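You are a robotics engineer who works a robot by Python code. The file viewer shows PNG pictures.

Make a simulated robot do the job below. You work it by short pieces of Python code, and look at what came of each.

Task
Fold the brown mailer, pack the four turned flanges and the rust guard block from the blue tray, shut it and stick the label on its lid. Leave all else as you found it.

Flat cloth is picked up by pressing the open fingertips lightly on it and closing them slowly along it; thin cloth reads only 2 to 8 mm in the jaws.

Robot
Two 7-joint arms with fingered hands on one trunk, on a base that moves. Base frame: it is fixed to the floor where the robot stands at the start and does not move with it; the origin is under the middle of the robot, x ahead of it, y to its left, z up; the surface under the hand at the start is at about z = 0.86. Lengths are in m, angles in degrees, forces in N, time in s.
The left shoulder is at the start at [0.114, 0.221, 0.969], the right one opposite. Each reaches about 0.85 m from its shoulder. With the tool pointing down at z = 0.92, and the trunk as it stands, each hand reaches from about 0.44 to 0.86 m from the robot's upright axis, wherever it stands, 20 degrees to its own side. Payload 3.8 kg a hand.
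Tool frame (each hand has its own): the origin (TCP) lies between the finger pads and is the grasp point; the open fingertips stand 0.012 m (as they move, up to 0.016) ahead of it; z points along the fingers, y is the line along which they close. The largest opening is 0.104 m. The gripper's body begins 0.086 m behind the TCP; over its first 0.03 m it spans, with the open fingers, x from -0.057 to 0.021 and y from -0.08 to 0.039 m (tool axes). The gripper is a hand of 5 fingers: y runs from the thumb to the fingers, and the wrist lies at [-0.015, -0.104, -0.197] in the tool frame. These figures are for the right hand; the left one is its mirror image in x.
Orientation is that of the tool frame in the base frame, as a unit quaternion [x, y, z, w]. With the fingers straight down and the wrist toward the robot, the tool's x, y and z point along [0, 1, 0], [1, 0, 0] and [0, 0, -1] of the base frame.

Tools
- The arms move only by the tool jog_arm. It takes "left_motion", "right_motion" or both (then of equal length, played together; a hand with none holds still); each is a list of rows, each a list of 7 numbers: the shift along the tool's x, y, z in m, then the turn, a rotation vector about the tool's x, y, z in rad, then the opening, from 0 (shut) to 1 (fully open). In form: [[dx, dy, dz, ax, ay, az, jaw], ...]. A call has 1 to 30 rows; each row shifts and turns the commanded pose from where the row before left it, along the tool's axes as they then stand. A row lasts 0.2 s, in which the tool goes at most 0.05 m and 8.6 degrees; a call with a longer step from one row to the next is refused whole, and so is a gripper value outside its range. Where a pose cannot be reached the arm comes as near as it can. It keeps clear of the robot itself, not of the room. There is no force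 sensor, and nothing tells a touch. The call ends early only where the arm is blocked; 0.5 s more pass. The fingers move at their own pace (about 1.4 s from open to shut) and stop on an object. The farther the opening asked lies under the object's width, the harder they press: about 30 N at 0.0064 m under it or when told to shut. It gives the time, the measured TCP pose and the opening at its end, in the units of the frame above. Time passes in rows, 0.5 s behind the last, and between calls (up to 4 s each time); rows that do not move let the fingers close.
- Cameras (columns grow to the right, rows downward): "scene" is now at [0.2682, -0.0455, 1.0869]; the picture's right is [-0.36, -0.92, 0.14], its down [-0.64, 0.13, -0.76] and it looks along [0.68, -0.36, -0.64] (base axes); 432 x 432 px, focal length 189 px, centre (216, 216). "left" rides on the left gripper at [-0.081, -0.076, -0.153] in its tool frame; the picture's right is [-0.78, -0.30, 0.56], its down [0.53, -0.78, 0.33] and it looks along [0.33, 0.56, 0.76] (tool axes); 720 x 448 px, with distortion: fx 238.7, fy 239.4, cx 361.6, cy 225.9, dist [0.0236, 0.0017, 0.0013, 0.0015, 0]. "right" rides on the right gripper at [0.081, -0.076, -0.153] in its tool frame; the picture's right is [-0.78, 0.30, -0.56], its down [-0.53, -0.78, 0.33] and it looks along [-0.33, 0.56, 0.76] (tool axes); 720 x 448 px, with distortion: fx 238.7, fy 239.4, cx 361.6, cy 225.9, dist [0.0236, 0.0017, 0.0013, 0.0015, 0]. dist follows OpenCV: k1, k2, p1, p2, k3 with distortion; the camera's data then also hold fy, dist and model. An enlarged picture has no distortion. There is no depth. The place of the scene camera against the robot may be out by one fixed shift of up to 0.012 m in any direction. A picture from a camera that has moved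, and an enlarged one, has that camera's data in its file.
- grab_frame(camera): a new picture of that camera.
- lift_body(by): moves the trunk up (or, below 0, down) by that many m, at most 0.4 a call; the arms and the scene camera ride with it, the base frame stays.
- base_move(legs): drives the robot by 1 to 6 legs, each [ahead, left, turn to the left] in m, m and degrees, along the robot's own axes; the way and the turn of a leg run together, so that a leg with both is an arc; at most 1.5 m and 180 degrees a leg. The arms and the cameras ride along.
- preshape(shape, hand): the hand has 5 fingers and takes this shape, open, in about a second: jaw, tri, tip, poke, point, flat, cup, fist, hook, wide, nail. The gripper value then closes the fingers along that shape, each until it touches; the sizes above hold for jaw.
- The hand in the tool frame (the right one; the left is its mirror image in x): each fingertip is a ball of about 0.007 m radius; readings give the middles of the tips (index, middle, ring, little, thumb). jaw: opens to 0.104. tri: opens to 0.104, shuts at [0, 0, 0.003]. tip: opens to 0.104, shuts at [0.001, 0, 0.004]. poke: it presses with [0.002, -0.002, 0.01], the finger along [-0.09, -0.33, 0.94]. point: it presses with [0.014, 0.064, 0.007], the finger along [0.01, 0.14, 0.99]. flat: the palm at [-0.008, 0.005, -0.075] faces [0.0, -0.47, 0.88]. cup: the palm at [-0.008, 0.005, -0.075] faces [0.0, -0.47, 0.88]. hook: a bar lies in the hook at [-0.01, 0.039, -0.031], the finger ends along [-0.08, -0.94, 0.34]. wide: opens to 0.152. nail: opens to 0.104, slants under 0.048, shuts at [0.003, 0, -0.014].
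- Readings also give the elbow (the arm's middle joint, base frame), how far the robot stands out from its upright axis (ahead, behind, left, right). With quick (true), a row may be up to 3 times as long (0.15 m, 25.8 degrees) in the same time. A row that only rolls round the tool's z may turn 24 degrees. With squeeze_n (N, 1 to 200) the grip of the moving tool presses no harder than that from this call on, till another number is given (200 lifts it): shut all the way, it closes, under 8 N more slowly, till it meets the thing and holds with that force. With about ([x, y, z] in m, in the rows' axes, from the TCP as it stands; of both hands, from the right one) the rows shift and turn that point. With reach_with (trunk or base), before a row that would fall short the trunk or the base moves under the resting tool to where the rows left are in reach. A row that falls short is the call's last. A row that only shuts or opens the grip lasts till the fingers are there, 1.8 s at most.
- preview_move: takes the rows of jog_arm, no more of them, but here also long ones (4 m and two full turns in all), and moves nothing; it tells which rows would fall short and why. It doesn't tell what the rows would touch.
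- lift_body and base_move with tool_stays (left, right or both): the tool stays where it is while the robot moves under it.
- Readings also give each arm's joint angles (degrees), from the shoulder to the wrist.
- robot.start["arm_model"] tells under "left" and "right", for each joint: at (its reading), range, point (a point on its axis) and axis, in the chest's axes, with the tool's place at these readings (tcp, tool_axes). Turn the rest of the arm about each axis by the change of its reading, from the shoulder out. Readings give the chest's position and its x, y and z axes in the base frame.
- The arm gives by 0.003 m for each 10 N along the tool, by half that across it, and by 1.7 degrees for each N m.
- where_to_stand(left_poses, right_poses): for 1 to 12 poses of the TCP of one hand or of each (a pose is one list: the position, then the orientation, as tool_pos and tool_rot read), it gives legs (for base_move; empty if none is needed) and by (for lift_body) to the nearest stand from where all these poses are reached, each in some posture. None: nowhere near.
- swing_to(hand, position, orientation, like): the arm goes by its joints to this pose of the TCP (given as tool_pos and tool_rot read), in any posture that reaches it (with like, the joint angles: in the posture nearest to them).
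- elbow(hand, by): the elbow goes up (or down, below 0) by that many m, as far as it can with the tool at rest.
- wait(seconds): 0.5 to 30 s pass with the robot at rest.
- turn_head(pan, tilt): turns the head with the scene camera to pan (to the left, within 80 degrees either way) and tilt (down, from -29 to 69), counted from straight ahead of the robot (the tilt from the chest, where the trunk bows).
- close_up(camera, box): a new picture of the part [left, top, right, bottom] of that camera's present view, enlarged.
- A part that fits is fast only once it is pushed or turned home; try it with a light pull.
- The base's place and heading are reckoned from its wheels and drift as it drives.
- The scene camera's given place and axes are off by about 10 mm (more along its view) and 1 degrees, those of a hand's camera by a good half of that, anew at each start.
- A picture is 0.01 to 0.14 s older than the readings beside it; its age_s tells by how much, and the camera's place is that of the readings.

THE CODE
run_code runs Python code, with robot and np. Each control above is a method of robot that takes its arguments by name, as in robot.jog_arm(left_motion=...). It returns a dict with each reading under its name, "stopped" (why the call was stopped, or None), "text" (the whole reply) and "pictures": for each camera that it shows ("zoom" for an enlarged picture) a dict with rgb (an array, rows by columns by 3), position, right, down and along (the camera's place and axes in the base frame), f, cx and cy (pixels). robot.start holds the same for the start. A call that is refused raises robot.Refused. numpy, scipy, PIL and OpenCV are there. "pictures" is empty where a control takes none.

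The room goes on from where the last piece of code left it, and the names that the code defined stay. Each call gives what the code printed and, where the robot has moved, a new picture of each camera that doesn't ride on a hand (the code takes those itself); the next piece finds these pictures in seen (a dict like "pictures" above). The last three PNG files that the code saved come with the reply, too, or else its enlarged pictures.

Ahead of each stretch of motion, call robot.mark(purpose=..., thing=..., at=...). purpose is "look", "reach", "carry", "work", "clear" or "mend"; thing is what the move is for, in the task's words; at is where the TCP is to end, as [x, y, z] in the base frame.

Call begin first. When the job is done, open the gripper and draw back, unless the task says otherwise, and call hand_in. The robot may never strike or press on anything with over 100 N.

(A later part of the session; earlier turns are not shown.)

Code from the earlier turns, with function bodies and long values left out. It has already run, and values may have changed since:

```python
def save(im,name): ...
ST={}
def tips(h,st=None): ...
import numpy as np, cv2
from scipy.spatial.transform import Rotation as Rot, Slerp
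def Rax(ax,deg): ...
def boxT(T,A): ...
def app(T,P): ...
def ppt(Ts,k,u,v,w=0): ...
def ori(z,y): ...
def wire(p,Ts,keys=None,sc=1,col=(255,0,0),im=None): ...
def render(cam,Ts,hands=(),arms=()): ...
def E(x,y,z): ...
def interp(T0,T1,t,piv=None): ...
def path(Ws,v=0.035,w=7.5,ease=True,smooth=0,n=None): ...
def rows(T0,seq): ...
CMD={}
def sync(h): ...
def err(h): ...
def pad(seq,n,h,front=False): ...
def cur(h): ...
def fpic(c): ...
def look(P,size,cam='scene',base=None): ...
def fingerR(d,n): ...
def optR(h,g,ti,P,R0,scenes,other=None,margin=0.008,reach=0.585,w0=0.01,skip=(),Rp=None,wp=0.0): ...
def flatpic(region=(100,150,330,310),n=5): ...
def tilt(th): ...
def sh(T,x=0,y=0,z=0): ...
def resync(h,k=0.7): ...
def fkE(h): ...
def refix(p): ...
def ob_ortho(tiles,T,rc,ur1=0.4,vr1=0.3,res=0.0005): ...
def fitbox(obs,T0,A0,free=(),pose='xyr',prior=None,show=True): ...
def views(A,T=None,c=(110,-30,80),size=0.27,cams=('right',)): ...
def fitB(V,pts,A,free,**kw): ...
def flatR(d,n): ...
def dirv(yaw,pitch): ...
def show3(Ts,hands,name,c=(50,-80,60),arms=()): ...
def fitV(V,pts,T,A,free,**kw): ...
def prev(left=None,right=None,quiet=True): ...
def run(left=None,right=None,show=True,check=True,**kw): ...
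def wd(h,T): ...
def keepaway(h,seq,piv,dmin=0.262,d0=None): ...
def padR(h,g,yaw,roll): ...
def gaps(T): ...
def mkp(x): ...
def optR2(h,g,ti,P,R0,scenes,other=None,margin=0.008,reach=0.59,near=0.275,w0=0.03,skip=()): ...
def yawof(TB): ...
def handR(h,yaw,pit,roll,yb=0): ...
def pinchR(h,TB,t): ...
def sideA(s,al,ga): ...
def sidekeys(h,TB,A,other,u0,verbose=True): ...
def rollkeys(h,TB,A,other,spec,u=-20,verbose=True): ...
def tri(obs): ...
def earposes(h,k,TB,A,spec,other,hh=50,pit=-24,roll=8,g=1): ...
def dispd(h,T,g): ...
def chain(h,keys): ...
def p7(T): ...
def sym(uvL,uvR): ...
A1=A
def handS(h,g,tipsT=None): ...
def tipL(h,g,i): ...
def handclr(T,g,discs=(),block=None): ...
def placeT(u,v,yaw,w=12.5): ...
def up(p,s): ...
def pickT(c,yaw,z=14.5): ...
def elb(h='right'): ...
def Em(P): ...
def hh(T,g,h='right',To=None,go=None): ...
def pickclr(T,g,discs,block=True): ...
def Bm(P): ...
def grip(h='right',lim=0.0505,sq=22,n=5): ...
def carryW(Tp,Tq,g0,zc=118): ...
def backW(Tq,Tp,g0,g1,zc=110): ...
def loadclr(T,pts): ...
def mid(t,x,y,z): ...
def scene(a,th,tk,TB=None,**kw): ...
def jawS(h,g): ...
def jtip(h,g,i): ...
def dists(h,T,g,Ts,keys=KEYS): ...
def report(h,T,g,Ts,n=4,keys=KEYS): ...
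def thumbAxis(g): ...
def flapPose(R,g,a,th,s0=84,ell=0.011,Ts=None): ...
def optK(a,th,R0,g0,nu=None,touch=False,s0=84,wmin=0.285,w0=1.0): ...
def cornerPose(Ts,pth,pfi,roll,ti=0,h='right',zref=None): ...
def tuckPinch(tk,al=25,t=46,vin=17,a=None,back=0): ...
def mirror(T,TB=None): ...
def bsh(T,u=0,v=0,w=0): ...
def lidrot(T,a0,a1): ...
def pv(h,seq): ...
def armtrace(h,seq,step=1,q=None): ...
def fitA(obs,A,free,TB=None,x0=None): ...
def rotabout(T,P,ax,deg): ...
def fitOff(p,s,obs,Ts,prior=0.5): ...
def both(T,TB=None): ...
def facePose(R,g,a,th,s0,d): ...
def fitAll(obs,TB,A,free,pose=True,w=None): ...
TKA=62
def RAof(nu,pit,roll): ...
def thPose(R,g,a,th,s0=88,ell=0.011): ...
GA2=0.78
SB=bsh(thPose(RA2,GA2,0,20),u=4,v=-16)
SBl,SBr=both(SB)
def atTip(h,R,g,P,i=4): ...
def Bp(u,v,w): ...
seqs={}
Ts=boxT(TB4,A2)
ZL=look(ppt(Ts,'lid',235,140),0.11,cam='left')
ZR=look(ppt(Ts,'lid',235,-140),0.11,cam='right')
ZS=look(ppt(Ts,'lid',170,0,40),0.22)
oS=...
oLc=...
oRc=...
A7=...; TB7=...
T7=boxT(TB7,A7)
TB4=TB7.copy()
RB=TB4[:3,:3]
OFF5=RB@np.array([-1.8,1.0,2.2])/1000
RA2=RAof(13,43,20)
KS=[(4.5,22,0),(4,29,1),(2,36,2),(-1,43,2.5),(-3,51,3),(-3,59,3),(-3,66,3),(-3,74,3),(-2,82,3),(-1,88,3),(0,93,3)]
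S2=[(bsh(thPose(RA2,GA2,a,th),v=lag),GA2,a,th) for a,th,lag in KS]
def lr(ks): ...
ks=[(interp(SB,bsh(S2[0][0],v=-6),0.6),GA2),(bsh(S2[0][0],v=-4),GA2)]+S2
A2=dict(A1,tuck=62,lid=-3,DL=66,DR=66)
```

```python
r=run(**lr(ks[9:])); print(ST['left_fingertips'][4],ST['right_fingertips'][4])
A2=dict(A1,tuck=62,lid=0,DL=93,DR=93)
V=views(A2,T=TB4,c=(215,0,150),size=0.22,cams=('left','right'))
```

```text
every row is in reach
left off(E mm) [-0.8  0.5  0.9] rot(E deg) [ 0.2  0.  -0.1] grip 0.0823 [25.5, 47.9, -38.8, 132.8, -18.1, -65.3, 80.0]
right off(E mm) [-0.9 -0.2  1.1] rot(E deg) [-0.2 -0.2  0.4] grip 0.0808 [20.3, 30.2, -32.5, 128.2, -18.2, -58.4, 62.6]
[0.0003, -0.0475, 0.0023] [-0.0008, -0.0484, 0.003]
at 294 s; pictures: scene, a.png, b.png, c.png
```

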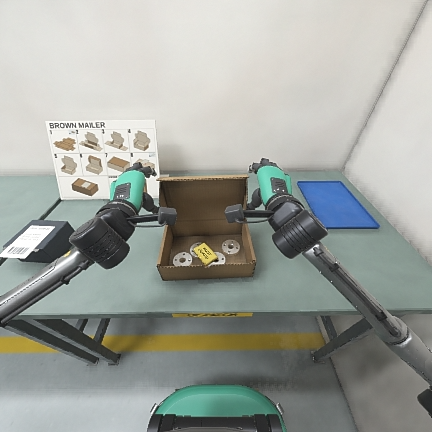

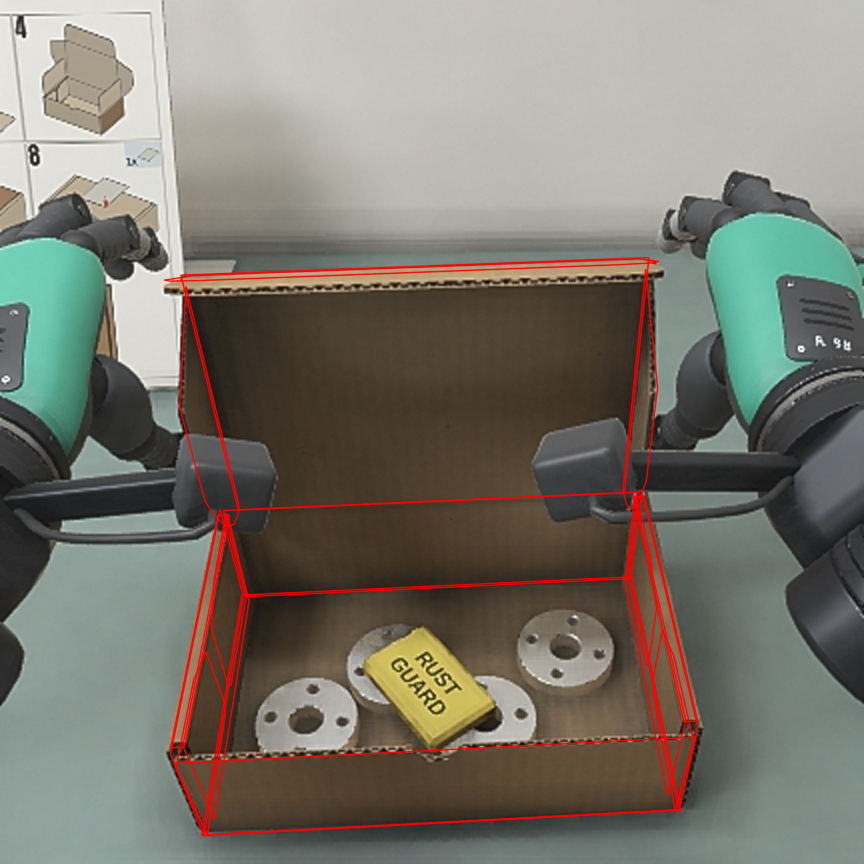

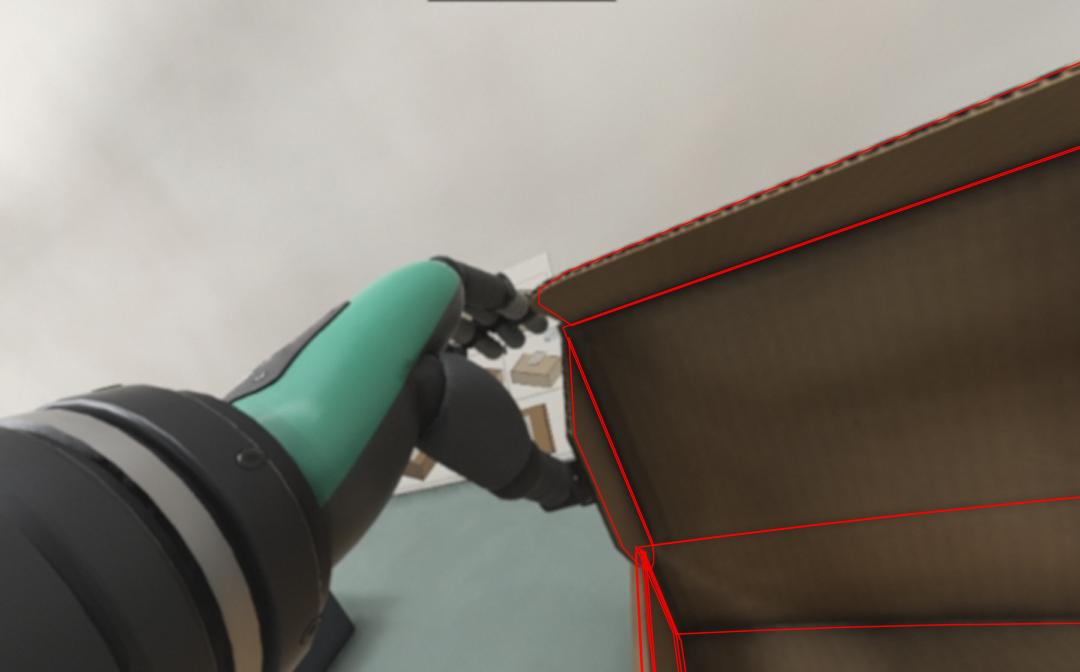

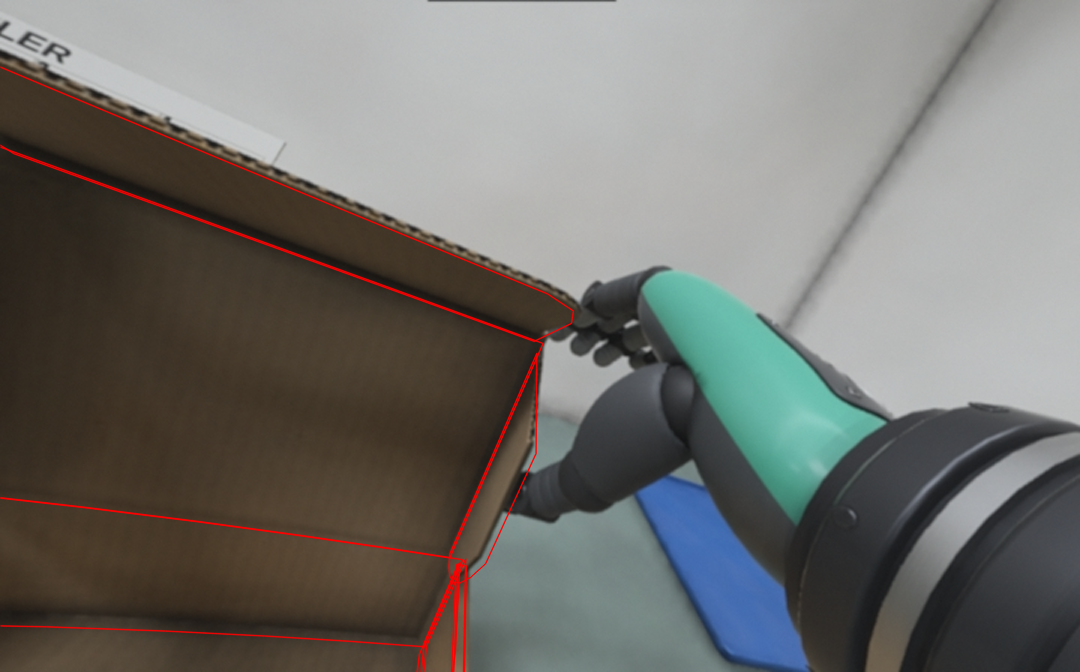

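```python
Tn=S2[-1][0]; P0=app(Tn,jtip('right',GA2,4))
Ts5=scene(1,93,TKA); P1=Bp(*(Bm(P0)+[8,-2.0,0])); print(Bm(P0),Bm(P1),np.round(app(np.linalg.inv(Ts5['DR']),P1)*1000))
K5,G5=cornerPose(Ts5,P1,ppt(Ts5,'lid',278,-84,-8.6),56); print(G5,np.degrees(Rot.from_matrix(RA2.T@K5[:3,:3]).magnitude()))
ROT=[]
for k in np.linspace(0,1,12)[1:]:
    R=interp(Tn,K5,k)[:3,:3]; g=float(np.interp(k,[0,0.25,0.55,0.8,1],[GA2,0.82,0.76,0.66,G5]))
    T=atTip('right',R,g,P0+(P1-P0)*min(1,k*1.1)); ROT.append((T,g))
    d,N,P,S=dists('right',T,g,Ts5); 
    print(round(k,2),round(g,2),Bm(app(T,jtip('right',g,0))),report('right',T,g,Ts5,3,['lid','tuck']),'|',report('right',T,g,Ts5,3,['DR'])[:34])
S3=[(lidrot(K5,1,a),G5) for a in (5,12,19,26,33,40,46,50)]
print(report('right',S3[-1][0],G5,scene(50,92,TKA),4,['sR','oR','F']))
for i,h in enumerate(('left','right')):
    seq=[(both(T)[i],g) for T,g in ROT+S3]; armtrace(h,seq,4)
prev(**lr(ROT+S3))
```

```text
[  30.7 -114.2  162.5] [  38.7 -116.2  162.5] [ 244. -156.   -7.]
0.5298838413502868 73.41590166642392
0.09 0.79 [ 103.2 -122.8  226.7] lid/idx2:10 lid/idx1:12 tuck/idx2:14 tab 157 wd 0.332 | DR/thT:-3 DR/th2:-2 DR/th1:-0 tab 
0.18 0.81 [ 108.  -118.9  224.8] lid/idx2:10 lid/idx1:11 tuck/idx2:14 tab 157 wd 0.340 | DR/thT:-3 DR/th2:-1 DR/th1:3 tab 1
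0.27 0.82 [ 111.6 -114.3  222.4] lid/idx1:10 lid/idx2:12 tuck/idx1:14 tab 157 wd 0.352 | DR/thT:-3 DR/th2:0 DR/th1:5 tab 15
0.36 0.8 [ 112.6 -109.4  218.8] lid/idx1:10 lid/idx2:12 tuck/idx1:13 tab 157 wd 0.367 | DR/thT:-2 DR/th2:1 DR/th1:8 tab 15
0.45 0.78 [ 112.9 -104.4  215.5] lid/idx1:9 tuck/idx1:12 lid/idx2:13 tab 157 wd 0.384 | DR/thT:-2 DR/th2:2 DR/th1:10 tab 1
0.55 0.76 [112.5 -99.4 212.5] lid/idx1:9 tuck/idx1:12 lid/idx2:14 tab 157 wd 0.404 | DR/thT:-2 DR/th2:3 DR/idx1:12 tab 
0.64 0.73 [110.  -94.9 209. ] lid/idx1:9 tuck/idx1:11 lid/idx2:14 tab 157 wd 0.426 | DR/thT:-2 DR/th2:3 DR/idx1:10 tab 
0.73 0.69 [106.9 -90.9 205.8] lid/idx1:9 tuck/idx1:11 lid/idx2:13 tab 157 wd 0.448 | DR/thT:-2 DR/th2:4 DR/idx1:9 tab 1
0.82 0.65 [102.9 -87.5 202.9] lid/idx1:9 lid/idx2:11 tuck/idx1:11 tab 157 wd 0.471 | DR/thT:-2 DR/th2:5 DR/idx1:9 tab 1
0.91 0.59 [ 97.  -85.4 199.5] lid/idxT:7 lid/idx2:7 lid/idx1:7 tab 157 wd 0.494 | DR/thT:-2 DR/th2:5 DR/idx1:7 tab 1
1.0 0.53 [ 90.2 -84.  196.5] lid/idxT:-0 lid/idx2:1 lid/idx1:4 tab 157 wd 0.517 | DR/thT:-2 DR/idx1:5 DR/th2:6 tab 1
sR/thT:16 oR/thT:17 oR/th2:18 sR/th2:18 tab 86 wd 0.468
0 [ 25  52 -36 132 -10 -57  81] 0.0000 elbow [-187.6  421.8  188.4] wrist [ 11.5 170.2 264.1]
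4 [ 35  66 -41 120  28 -21  72] 0.0002 elbow [-190.5  461.8  255.6] wrist [ 64.4 252.5 264.7]
8 [ 118   58 -142   99   50   30   85] 0.0000 elbow [-112.8  438.6  410.3] wrist [138.6 308.8 240.9]
12 [ 113   55 -142   92   45   48   82] 0.0000 elbow [-97.5 429.5 397.2] wrist [151.5 323.6 208.8]
16 [ 101   63 -134  100   46   53   45] 0.0000 elbow [-126.3  452.7  359. ] wrist [ 98.8 321.2 157.4]
18 [  96   63 -132   99   46   57   32] 0.0000 elbow [-127.4  452.9  346.1] wrist [ 86.9 320.6 133.6]
0 [ 21  34 -30 127  -8 -53  62] 0.0000 elbow [-184.3 -389.9  128.2] wrist [  27.3 -176.7  264.1]
4 [ 34  51 -36 116  43 -28  48] 0.0000 elbow [-164.6 -457.1  202.5] wrist [  87.5 -253.8  264.7]
8 [ 44  48 -43  94 121 -36 -18] 0.0000 elbow [-130.6 -444.1  214.7] wrist [ 166.5 -303.2  240.9]
12 [ 39  42 -35  86 131 -51 -38] 0.0000 elbow [-131.1 -422.   187.3] wrist [ 180.7 -316.7  208.8]
16 [ 21  39 -22  95 135 -53 -73] 0.0000 elbow [-187.5 -413.8  144.2] wrist [ 128.  -319.1  157.4]
18 [ 17  36 -19  94 136 -57 -86] 0.0000 elbow [-202.9 -402.4  129.6] wrist [ 116.1 -319.6  133.6]
every row is in reach
at 294 s; pictures: scene
```

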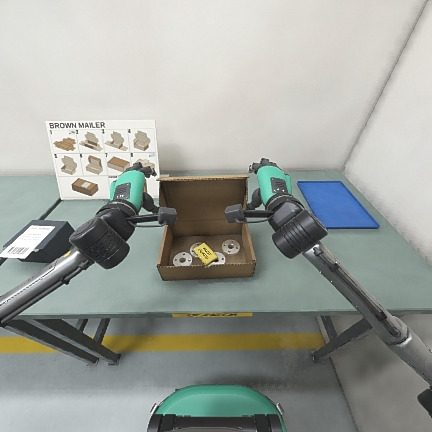

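```python
ROT=[]
for k in np.linspace(0,1,15)[1:]:
    R=interp(Tn,K5,k)[:3,:3]; g=float(np.interp(k,[0,0.2,0.55,0.8,1],[GA2,GA2,0.76,0.66,G5]))
    ROT.append((atTip('right',R,g,P0+(P1-P0)*min(1,k*1.1)),g))
robot.mark(purpose='work',thing='shut the lid with the dust flaps held in',at=[float(x) for x in both(S3[-1][0])[1][:3,3]])
r=run(**lr(ROT)); print(elb('left'),elb('right')); print(ST['left_fingertips'][4],ST['right_fingertips'][4])
A2=dict(A1,tuck=62,lid=1,DL=93,DR=93)
V=views(A2,T=TB4,c=(215,0,150),size=0.22,cams=('left','right'))
```

```text
every row is in reach
left off(E mm) [-0.5  1.6  0.2] rot(E deg) [-0.1 -0.1 -0.2] grip 0.0441 [43.1, 51.8, -41.1, 86.2, 139.4, -48.6, -30.2]
right off(E mm) [-2.4  1.   2.3] rot(E deg) [-0.  -0.3  0.1] grip 0.0554 [45.5, 39.5, -37.9, 80.4, 127.8, -54.5, -25.5]
[-139.  421.  221.] [-110. -411.  199.]
[-0.0007, -0.0248, 0.0015] [0.0002, -0.0365, 0.0027]
at 299 s; pictures: scene, a.png, b.png, c.png
```

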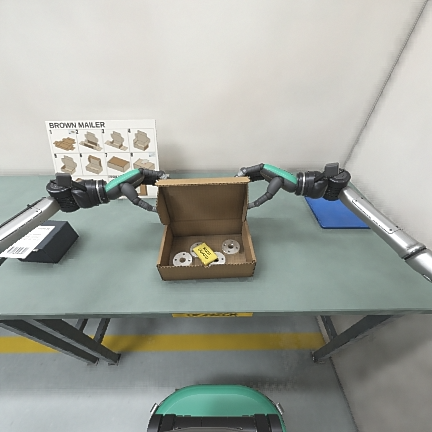

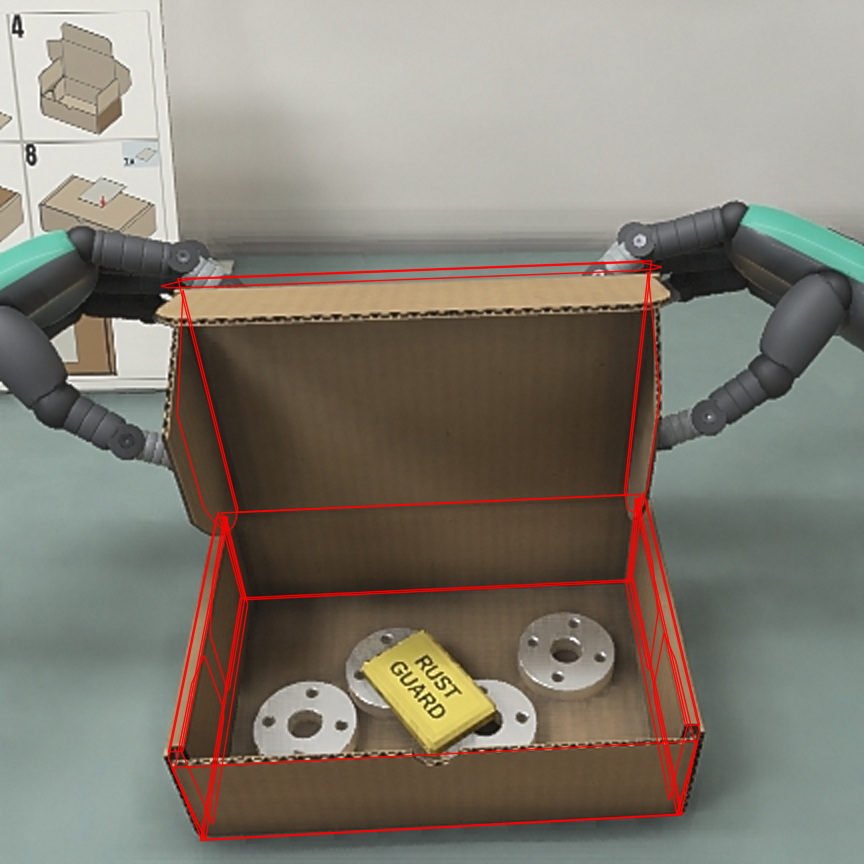

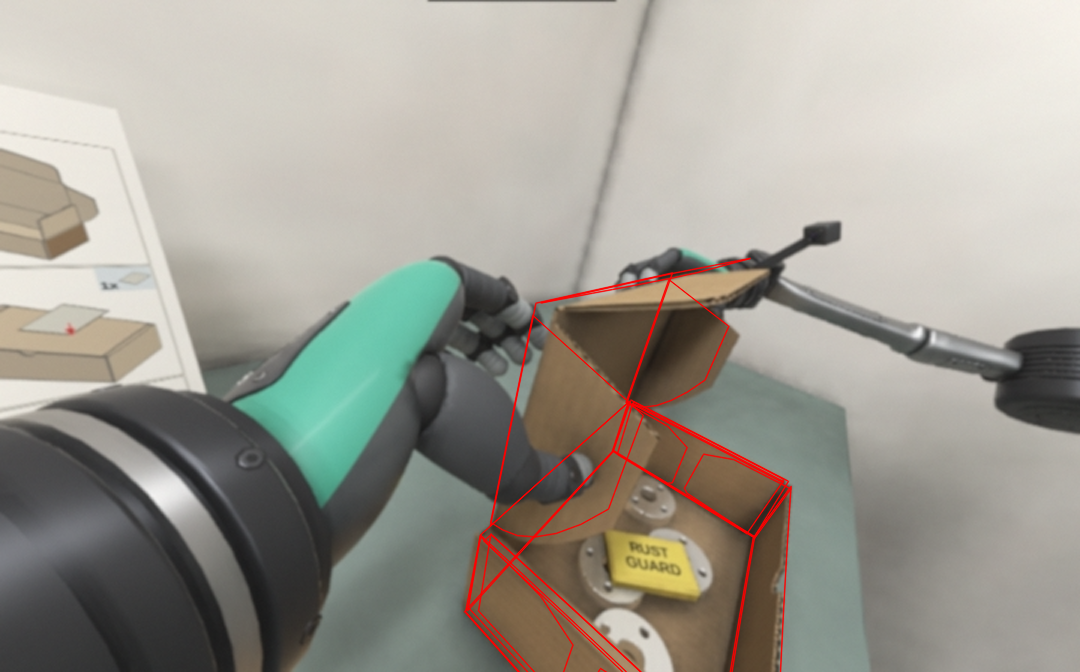

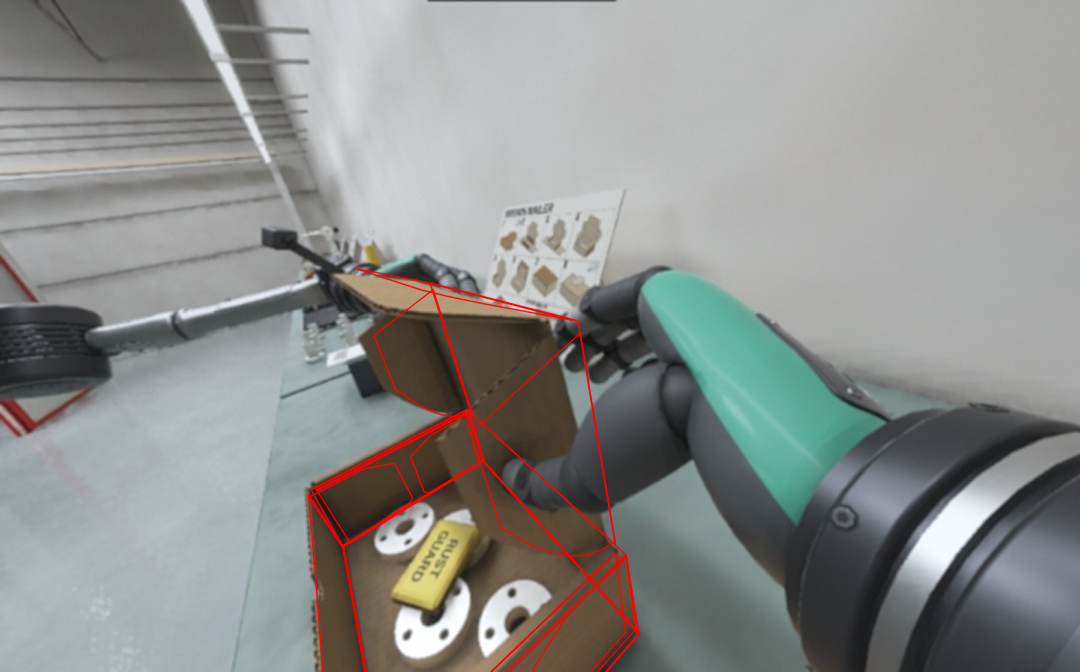

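```python
r=robot.grab_frame(camera='left'); print([k for k in r.keys()][:30]); print(r.get('left_fingertips'),r.get('left_grip_width'))
print(ST['left_fingertips'])
A2=dict(A1,tuck=62,lid=5,DL=90,DR=92); Ts=boxT(TB4,A2)
zl=look(ppt(Ts,'DL',220,150),0.1); zr=look(ppt(Ts,'DR',220,-150),0.1); z3=look(ppt(Ts,'DL',220,150),0.09,cam='left')
save(wire(zl,Ts,sc=2),'a.png'); save(wire(zr,Ts,sc=2),'b.png'); save(wire(z3,Ts,sc=1.5),'c.png')
for h,k in (('left','DL'),('right','DR')): print(Bm(tips(h)[4]-OFF5),Bm(tips(h)[0]-OFF5))
```

```text
['stopped', 'text', 'taken', 'pictures']
None None
[[-0.0063, 0.0269, 0.0036], [0.0107, 0.0292, 0.0023], [0.0273, 0.035, 0.0006], [0.0428, 0.0376, -0.0117], [-0.0007, -0.0248, 0.0015]]
[ 46.2 114.2 168.1] [ 83.6  88.6 193.7]
[  35.1 -115.5  164.1] [ 87.8 -81.5 198.7]
at 299 s; pictures: a.png, b.png, c.png
```

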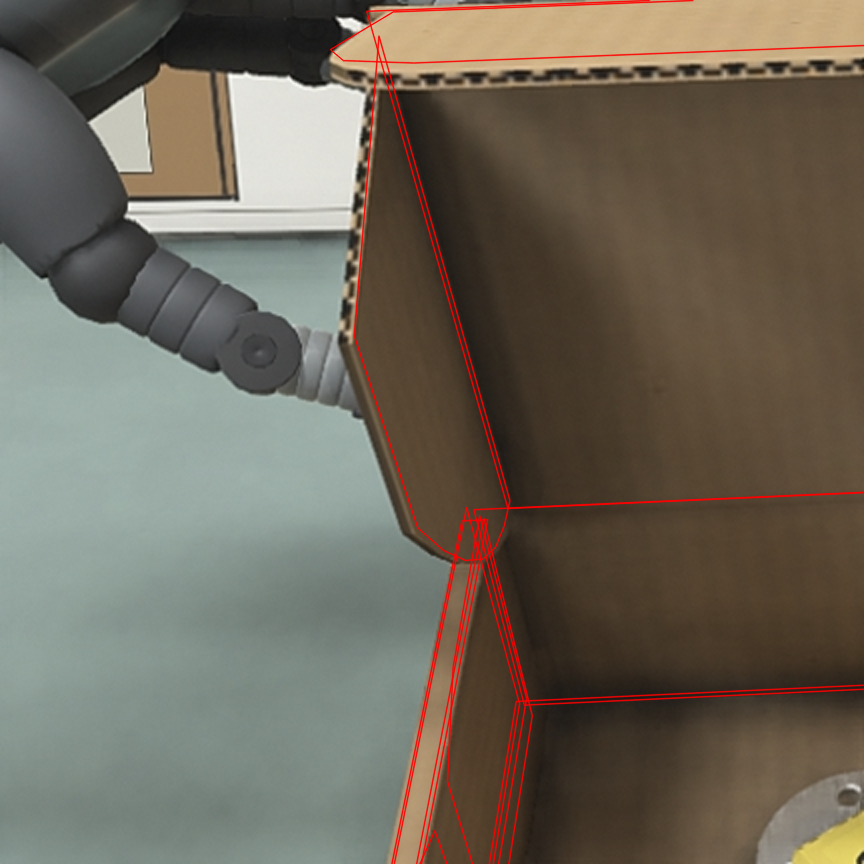

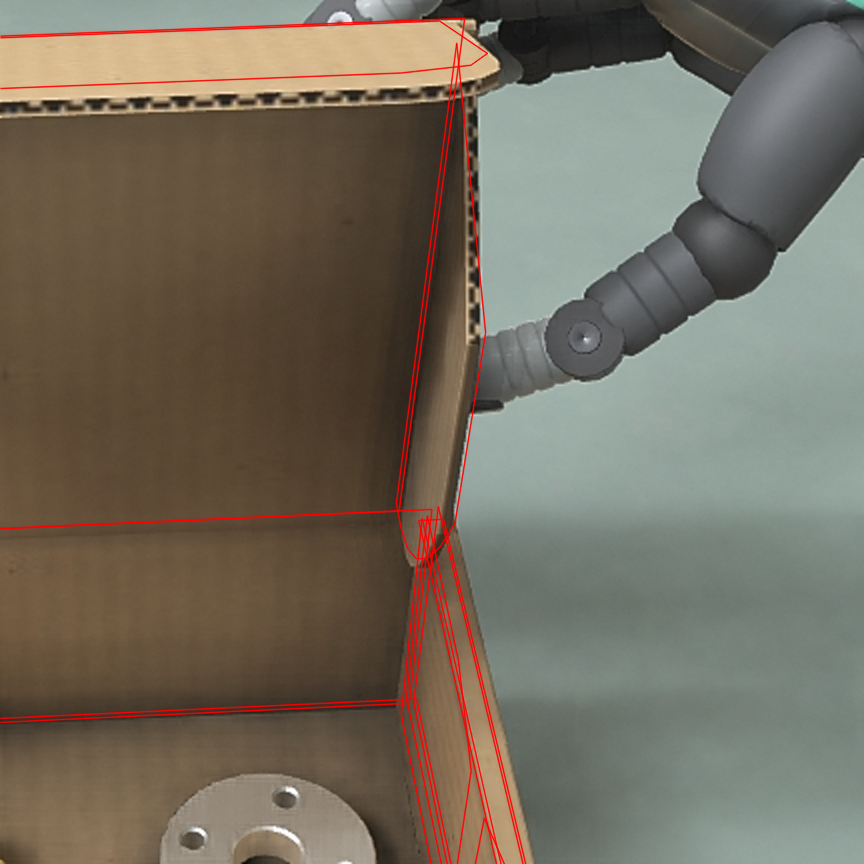

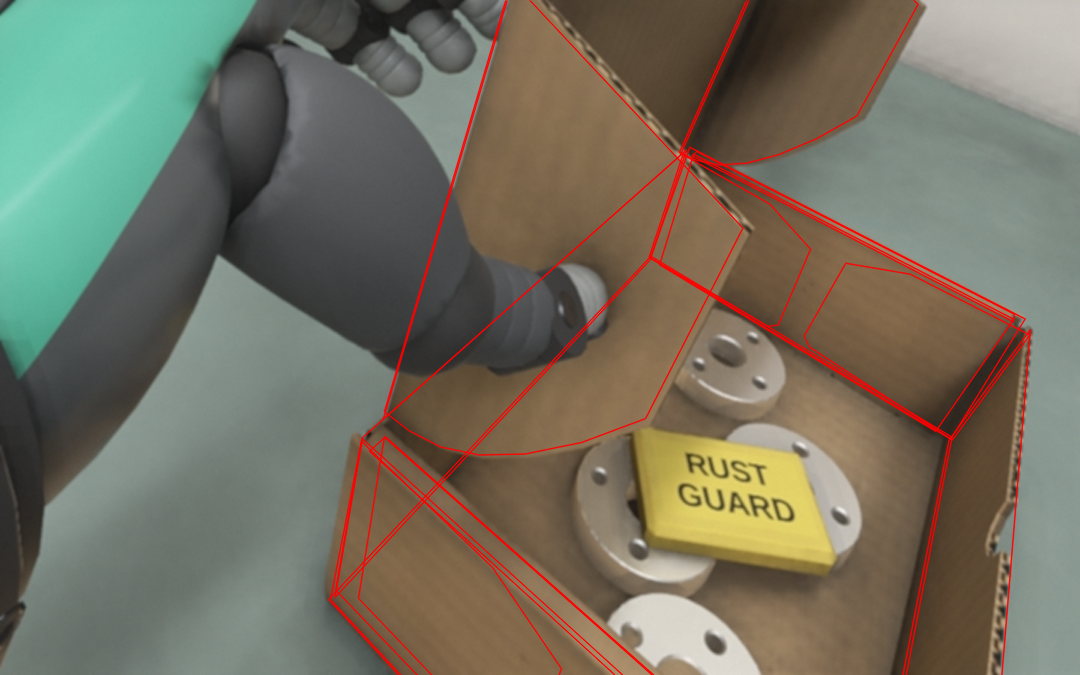

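```python
def lr2(ks,dl=-3.5,dr=0):
    o=lr(ks); return dict(left=[(bsh(T,v=dl),g) for T,g in o['left']],right=[(bsh(T,v=dr),g) for T,g in o['right']])
ks=[(lidrot(K5,1,a),G5) for a in (3,8,14,21,27,30)]
r=run(**lr2(ks)); print(ST['left_fingertips'],ST['right_fingertips'])
A2=dict(A1,tuck=64,lid=31,DL=92,DR=93)
V=views(A2,T=TB4,c=(190,0,120),size=0.22,cams=('left','right'))
```

```text
every row is in reach
left off(E mm) [-0.3  2.1 -0.2] rot(E deg) [ 0.1 -0.2  0.3] grip 0.0555 [19.2, 49.4, -21.9, 98.9, 141.2, -45.8, -64.5]
right off(E mm) [ 0.5 -0.3  0.4] rot(E deg) [-0.1 -0.  -0. ] grip 0.0555 [26.4, 39.9, -25.0, 93.3, 132.1, -51.6, -59.4]
[[-0.0061, 0.0355, 0.0045], [0.0115, 0.0352, 0.0041], [0.0273, 0.035, 0.0006], [0.0428, 0.0376, -0.0117], [-0.0003, -0.0356, 0.002]] [[0.0062, 0.0348, 0.0047], [-0.0104, 0.0353, 0.0036], [-0.0277, 0.0352, 0.0002], [-0.043, 0.0378, -0.0111], [-0.0005, -0.0359, 0.0023]]
at 301 s; pictures: scene, a.png, b.png, c.png
```

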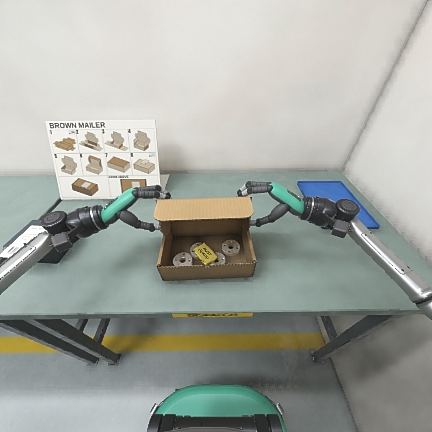

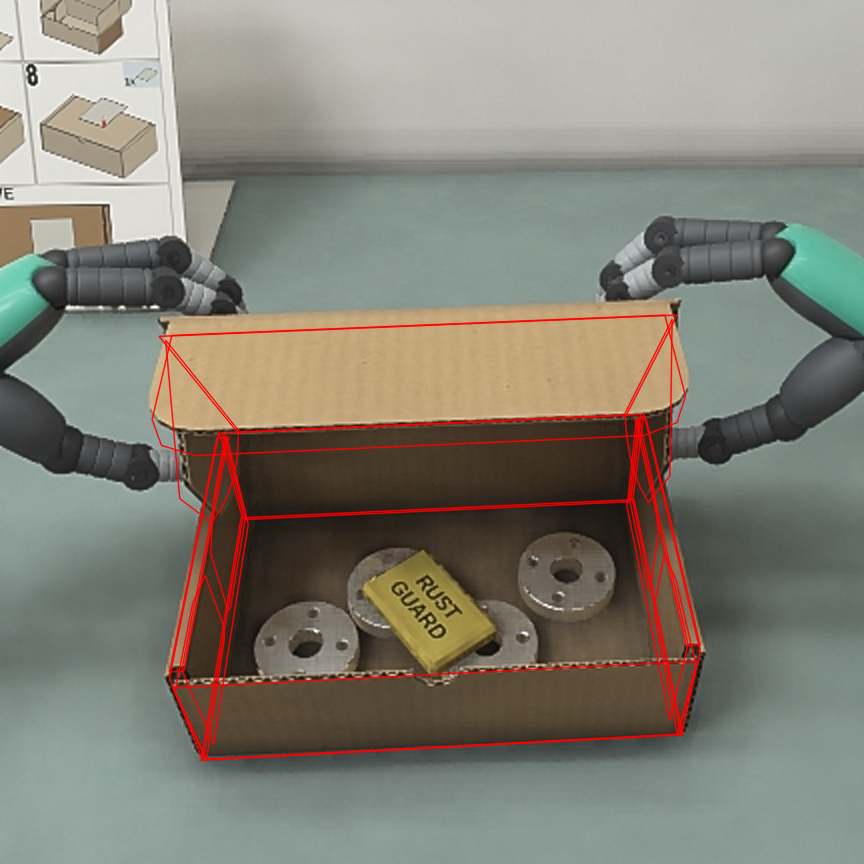

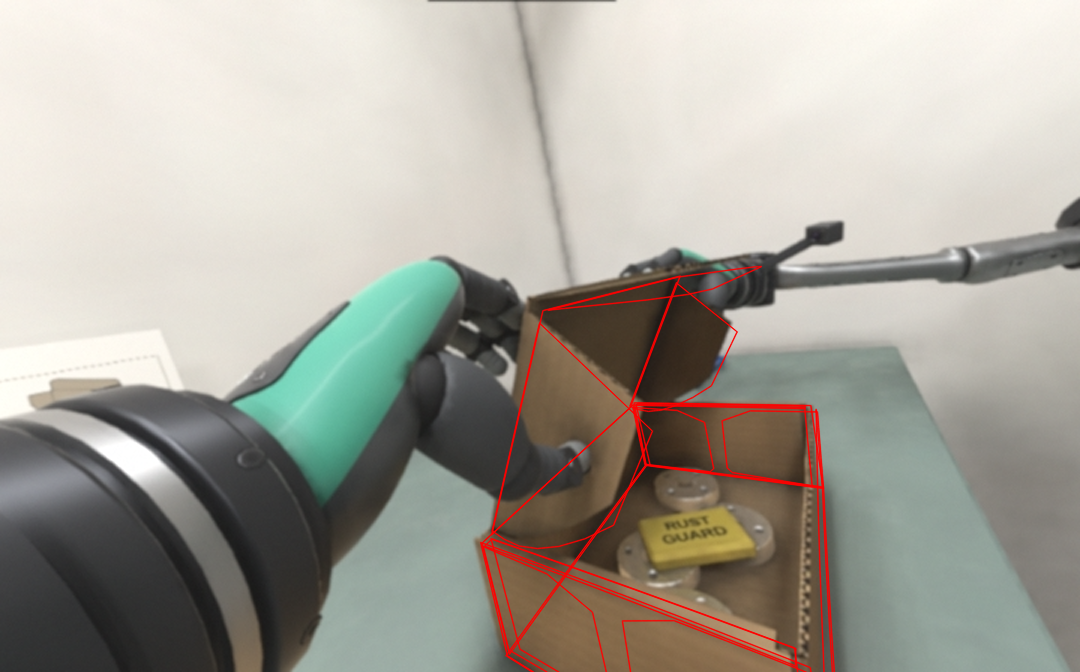

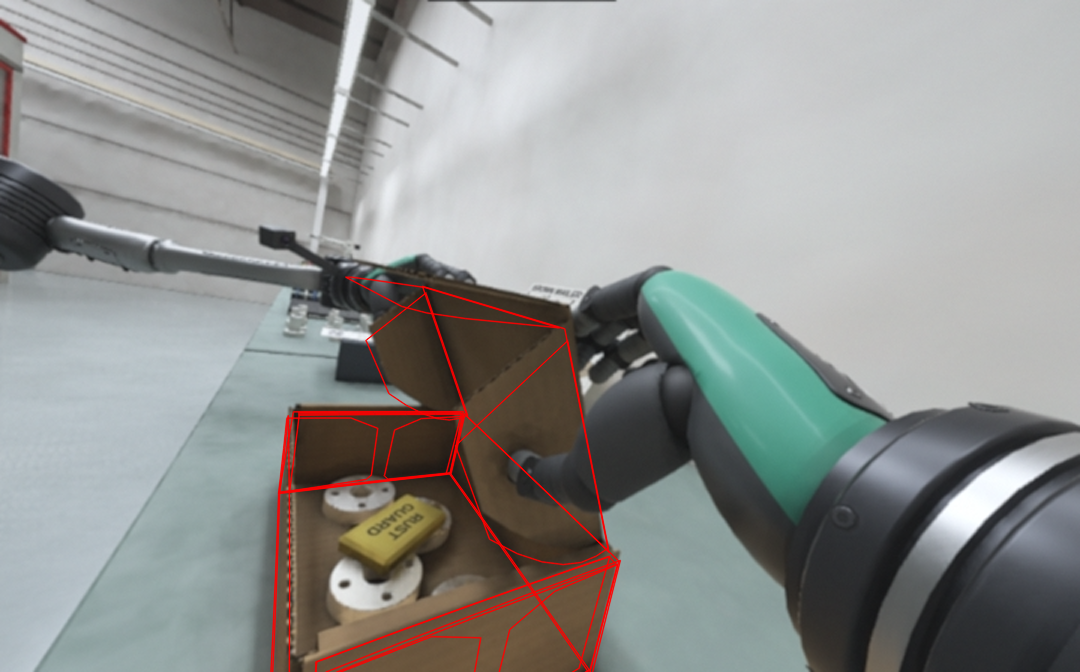

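```python
ks=[(lidrot(K5,1,a),G5) for a in (33,39,45,51,55)]
print(report('right',ks[-1][0],G5,scene(52,92,TKA),3,['sR','oR','F']))
r=run(**lr2(ks,dl=-2.5)); print(elb('left'),elb('right'))
A2=dict(A1,tuck=64,lid=51,DL=92,DR=93)
V=views(A2,T=TB4,c=(160,0,110),size=0.22,cams=('left','right'))
```

```text
sR/thT:8 oR/thT:9 oR/th2:10 tab 74 wd 0.471
every row is in reach
left off(E mm) [-0.4  1.1  0.7] rot(E deg) [-0.  -0.2  0.4] grip 0.0549 [6.3, 40.0, -11.7, 99.0, 141.6, -55.2, -96.5]
right off(E mm) [-0.4 -0.  -1.4] rot(E deg) [-0.2 -0.1 -0.2] grip 0.0555 [14.2, 33.1, -16.1, 94.2, 134.0, -59.5, -91.8]
[-243.  388.  133.] [-214. -390.  121.]
at 302 s; pictures: scene, a.png, b.png, c.png
```

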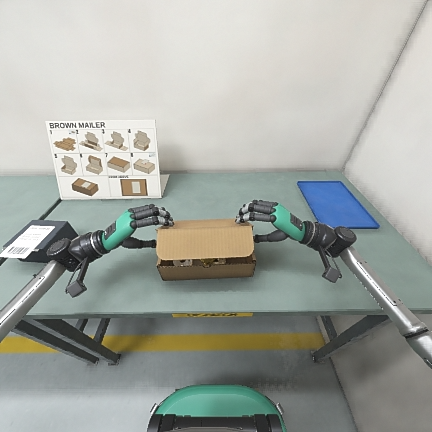

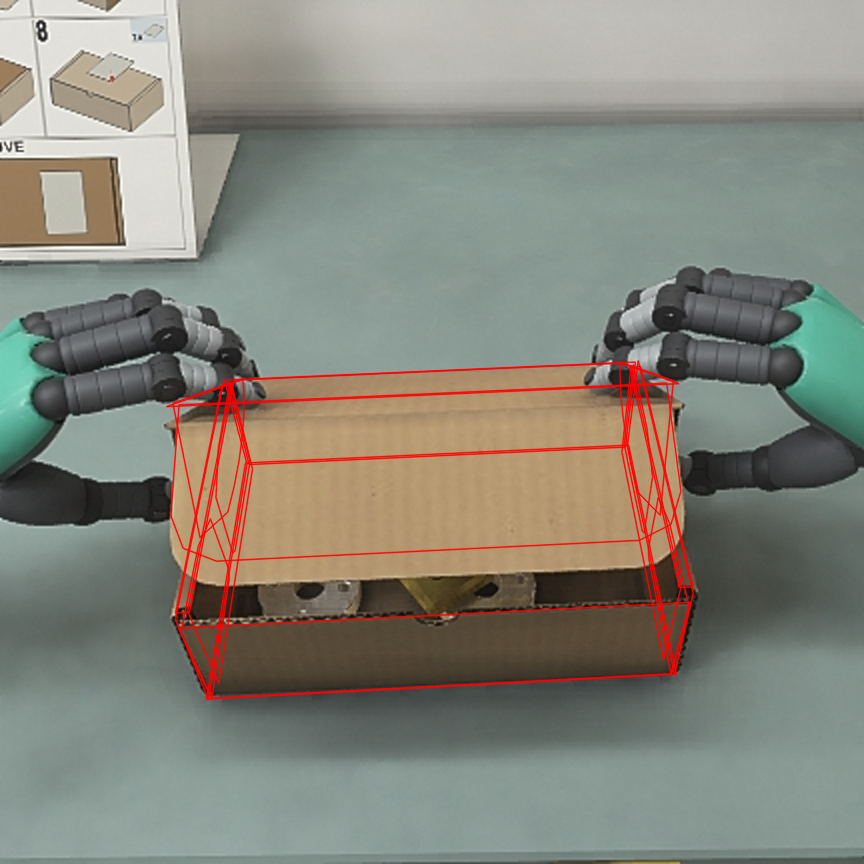

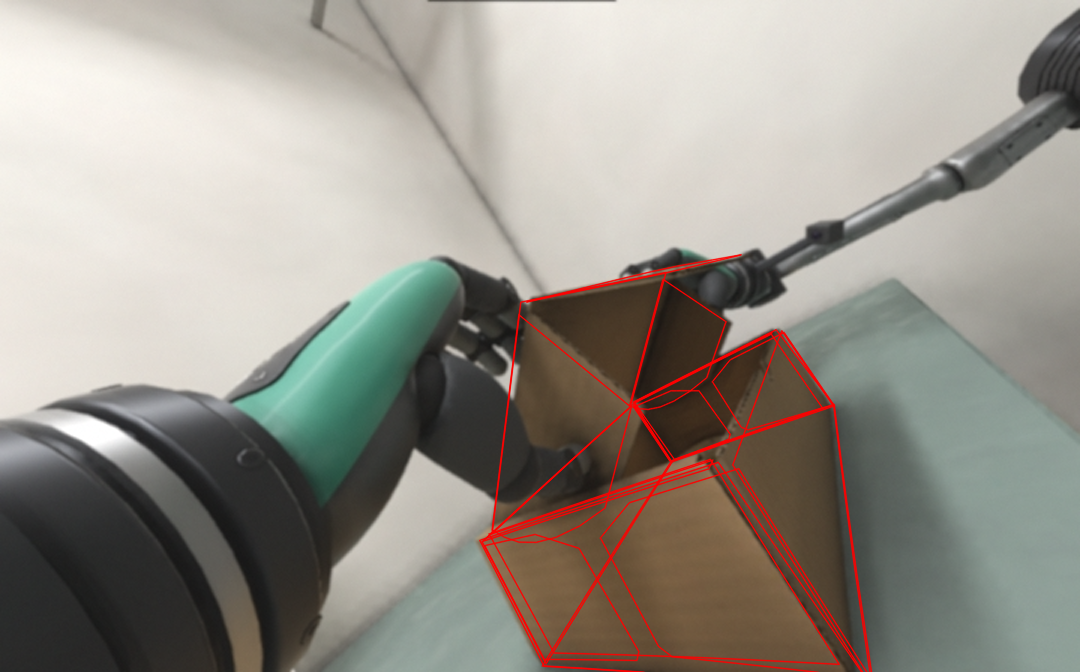

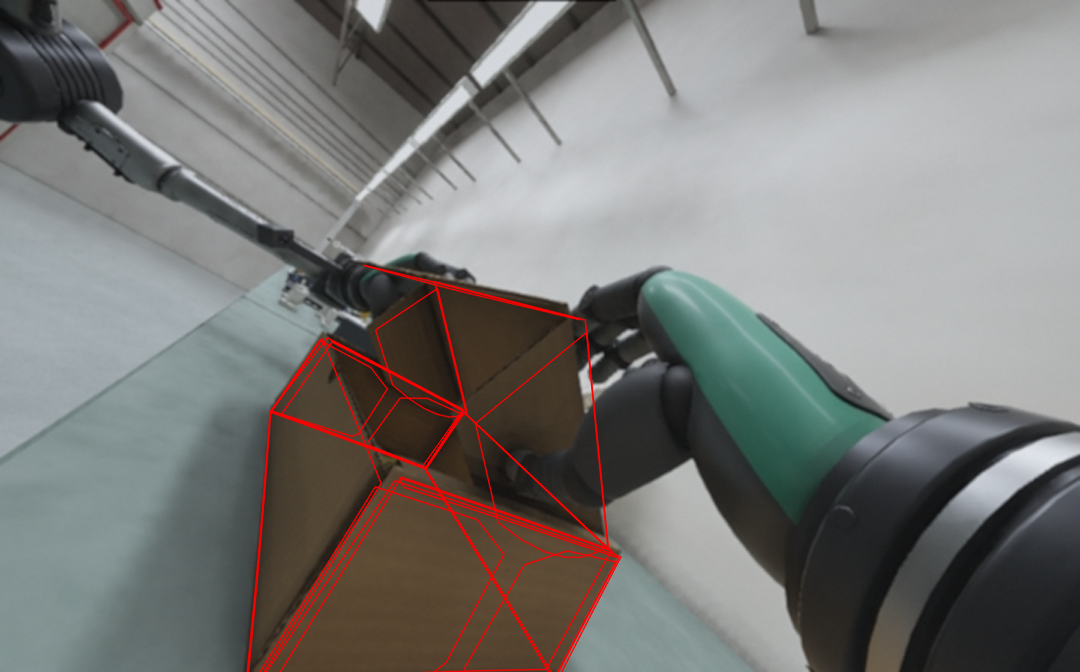

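```python
A8=fitA([(V['scene'],2,(164,426),('lid',308.9,112.2,-1.6)),(V['scene'],2,(685,404),('lid',308.9,-112.2,-1.6)),(V['scene'],2,(425,577),('tuck',378,0,-1.6)),(V['left'],1.5,(530,303),('lid',308.9,112.2)),(V['left'],1.5,(728,321),('DR',278.8,-178))],A2,['lid','tuck'])
TKA=64; AL=54
def pitchR(yaw,pit,roll=0): return RB@Rax([0,0,1],yaw)@Rax([0,1,0],-pit)@Rax([1,0,0],roll)@ori([0,0,-1],[1,0,0])
FT=['idxT','midT','ringT','litT','idx2','mid2','ring2','lit2']
def tuckGrip(a,tk,R,t=47,v=-22,gap=0.0,fgap=0.0):
    Ts=scene(a,91,tk); P=ppt(Ts,'tuck',308.9+t,v,-8.6-gap); lo,hi=0.2,1.0
    for _ in range(14):
        g=(lo+hi)/2; T=atTip('right',R,g,P); S,N=jawS('right',g); m=np.isin(N,FT)
        L=app(np.linalg.inv(Ts['lid']),app(T,S[m,:3]))
        if (-L[:,2]-0.0016-S[m,3]).min()<fgap/1000: lo=g
        else: hi=g
    return T,g,Ts
for a,tk,pit in ((54,64,-8),(54,80,-3),(54,100,3),(62,100,10),(70,100,17),(73,100,20)):
    T,g,Ts=tuckGrip(a,tk,pitchR(8,pit))
    L=app(np.linalg.inv(Ts['lid']),app(T,np.array([jtip('right',g,i) for i in range(4)])))*1000
    print(a,tk,pit,round(g,2),'tip',Bm(ppt(Ts,'tuck',378,0,-1.6)),'th',Bm(app(T,jtip('right',g,4))),np.round(L[:,[0,2]]-[155,0]).astype(int).tolist(),report('right',T,g,Ts,6),hh(T,g))
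print(Bm(ppt(Ts,'F',-154,0)))
```

```text
{'lid': np.float64(54.5), 'tuck': np.float64(68.0)} [ 3. -3. -7. -4.  5. -3.  5.  4.  5.  7.]
54 64 -8 0.83 tip [-102.6    0.   135.8] th [-86. -22. 152.] [[95, -9], [93, -10], [92, -15], [101, -31]] tuck/thT:0 lid/idxT:0 lid/midT:1 lid/idx2:6 tuck/th2:6 lid/ringT:6 tab 131 wd 0.390 (73, np.str_('idx1'), np.str_('idxT'))
54 80 -3 0.8 tip [-91.8   0.  119.9] th [-80.3 -22.  140.1] [[90, -9], [87, -10], [87, -15], [97, -30]] lid/idxT:-0 tuck/thT:0 lid/midT:1 tuck/th2:5 lid/idx2:5 lid/ringT:6 tab 128 wd 0.378 (74, np.str_('idx1'), np.str_('idxT'))
54 100 3 0.72 tip [-72.8   0.  105.2] th [-68.9 -22.  128.1] [[86, -9], [84, -10], [84, -15], [94, -28]] tuck/thT:0 lid/idxT:0 lid/midT:1 tuck/th2:3 lid/idx2:5 lid/ringT:6 tab 123 wd 0.365 (75, np.str_('idx1'), np.str_('idxT'))
62 100 10 0.74 tip [-75.7   0.   83.3] th [-75.1 -22.  106.5] [[84, -9], [81, -9], [81, -14], [91, -28]] tuck/thT:0 lid/idxT:0 lid/midT:1 tuck/th2:3 lid/idx2:5 lid/ringT:5 tab 101 wd 0.344 (72, np.str_('idx1'), np.str_('idxT'))
70 100 17 0.75 tip [-75.5   0.   61.3] th [-78.1 -22.   84.3] [[82, -9], [79, -9], [79, -13], [89, -27]] tuck/thT:-0 lid/idxT:0 lid/midT:0 tuck/th2:3 lid/ringT:5 lid/idx2:5 tab 79 wd 0.331 (72, np.str_('idx0'), np.str_('idxT'))
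73 100 20 0.75 tip [-74.7   0.   53. ] th [-78.5 -22.   75.9] [[82, -9], [79, -9], [79, -13], [88, -27]] F/thT:-1 lid/idxT:-0 tuck/thT:0 lid/midT:0 tuck/th2:3 F/th2:4 tab 71 wd 0.327 (73, np.str_('idx0'), np.str_('idxT'))
[-83.7  -0.   72.4]
at 302 s; pictures: none, as the robot has not moved
```

```python
TKA=66
def offT(T): T=T.copy(); T[:3,3]+=OFF5; return T
def unoff(T): T=T.copy(); T[:3,3]-=OFF5; return T
Tc=unoff(CMD['right']); Tg,gg,Tsg=tuckGrip(54.5,66,pitchR(8,-7),t=44,gap=9,fgap=7); print(gg,np.degrees(Rot.from_matrix(Tc[:3,:3].T@Tg[:3,:3]).magnitude()))
I0=Bm(app(Tc,jtip('right',G5,0))); I1=Bm(app(Tg,jtip('right',gg,0))); print(I0,I1)
def wp(k,g,du,dv,dw): return (atTip('right',interp(Tc,Tg,k)[:3,:3],g,Bp(*(I0+[du,dv,dw])),0),g)
W=[(Tc,G5),wp(0.06,0.58,4,-14,14),wp(0.35,0.75,6,-22,24),wp(0.7,0.92,12,-8,26),wp(0.95,gg,I1[0]-I0[0]+2,(I1[1]-I0[1])*0.7,I1[2]-I0[2]+16),(Tg,gg)]
seq=path(W,v=0.03,smooth=1)
for T,g in seq: print(round(g,2),Bm(app(T,jtip('right',g,4))),report('right',T,g,Tsg,3),hh(offT(T),g)[0])
seqR=[(offT(T),g) for T,g in seq]; armtrace('right',seqR,4); prev(right=seqR)
```

```text
0.8431152343750001 93.28301293796198
[-12.6 -84.  152.3] [ 10.8  -2.1 145. ]
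0.56 [ -17.4 -127.7   97.5] lid/idxT:7 DR/thT:8 lid/idx2:9 tab 91 wd 0.457 160
0.61 [ -25.3 -139.4  103.8] lid/idxT:14 lid/idx2:15 DR/idx2:17 tab 98 wd 0.429 166
0.66 [ -34.6 -147.4  108.6] lid/idxT:18 lid/idx2:19 DR/idx2:20 tab 103 wd 0.402 170
0.71 [ -44.6 -153.7  113.3] lid/idxT:20 DR/idxT:21 lid/idx2:22 tab 108 wd 0.377 172
0.75 [ -54.7 -157.3  118.9] lid/idxT:22 DR/idxT:23 lid/idx2:24 tab 113 wd 0.353 173
0.79 [ -64.3 -156.3  125.7] lid/idxT:24 DR/idxT:26 lid/idx2:26 tab 120 wd 0.332 171
0.83 [ -73.7 -152.8  133.2] lid/idxT:26 lid/idx2:28 DR/idxT:29 tab 128 wd 0.315 167
0.87 [ -82.9 -148.6  141.4] lid/idxT:27 lid/idx2:30 lid/midT:30 tab 136 wd 0.303 164
0.91 [ -90.6 -140.   149.4] tuck/thT:27 lid/idxT:27 lid/midT:30 tab 144 wd 0.299 159
0.9 [ -92.7 -121.   156.2] tuck/thT:14 tuck/th2:20 lid/idxT:26 tab 151 wd 0.304 146
0.88 [-90.6 -94.4 161.7] tuck/thT:13 tuck/th2:20 lid/idxT:24 tab 156 wd 0.322 127
0.85 [-87.9 -65.6 164.5] tuck/thT:14 lid/idxT:20 tuck/th2:21 tab 155 wd 0.347 106
0.84 [-86.7 -36.6 163.3] tuck/thT:13 lid/idxT:14 lid/midT:15 tab 146 wd 0.374 84
0.84 [-88.  -22.  158.3] lid/idxT:7 lid/midT:8 tuck/thT:9 tab 139 wd 0.386 72
0 [ 13  36 -15  97 133 -56 -88] 0.0000 elbow [-216.8 -404.4  127. ] wrist [ 103.6 -327.9  138.1]
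4 [ 17  68 -28 123 111 -21 -39] 0.0000 elbow [-231.3 -503.9  246.6] wrist [  37.3 -312.7  236.8]
8 [ 40  63 -40 135  53 -56  36] 0.0001 elbow [-176.2 -489.3  251.7] wrist [  12.1 -229.4  327.3]
12 [  62   26  -57  118   42 -101   57] 0.0000 elbow [ -42.8 -346.6  229.8] wrist [ 46.5 -62.3 370.1]
13 [  63   23  -59  115   41 -103   59] 0.0000 elbow [ -36.1 -330.1  229.6] wrist [ 48.8 -42.8 366.3]
every row is in reach
at 302 s; pictures: scene
```

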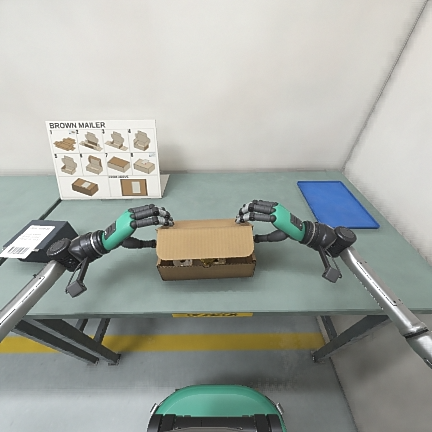

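```python
robot.mark(purpose='reach',thing='tuck flap of the lid',at=[float(x) for x in seqR[-1][0][:3,3]])
r=run(right=seqR,check=False); print(elb('right'))
A2=dict(A1,tuck=66,lid=54,DL=92,DR=89)
V=views(A2,T=TB4,c=(130,0,110),size=0.22,cams=('left','right'))
```

```text
left off(E mm) [-0.2  1.1  0.5] rot(E deg) [-0.1 -0.1  0.2] grip 0.056 [6.4, 40.1, -11.8, 99.0, 141.6, -55.2, -96.4]
right off(E mm) [-0.5  1.3 -0.7] rot(E deg) [-0.3 -0.1 -0.1] grip 0.0895 [62.7, 22.4, -58.8, 115.0, 40.2, -103.4, 58.3]
[ -36. -328.  228.]
at 305 s; pictures: scene, a.png, b.png, c.png
```

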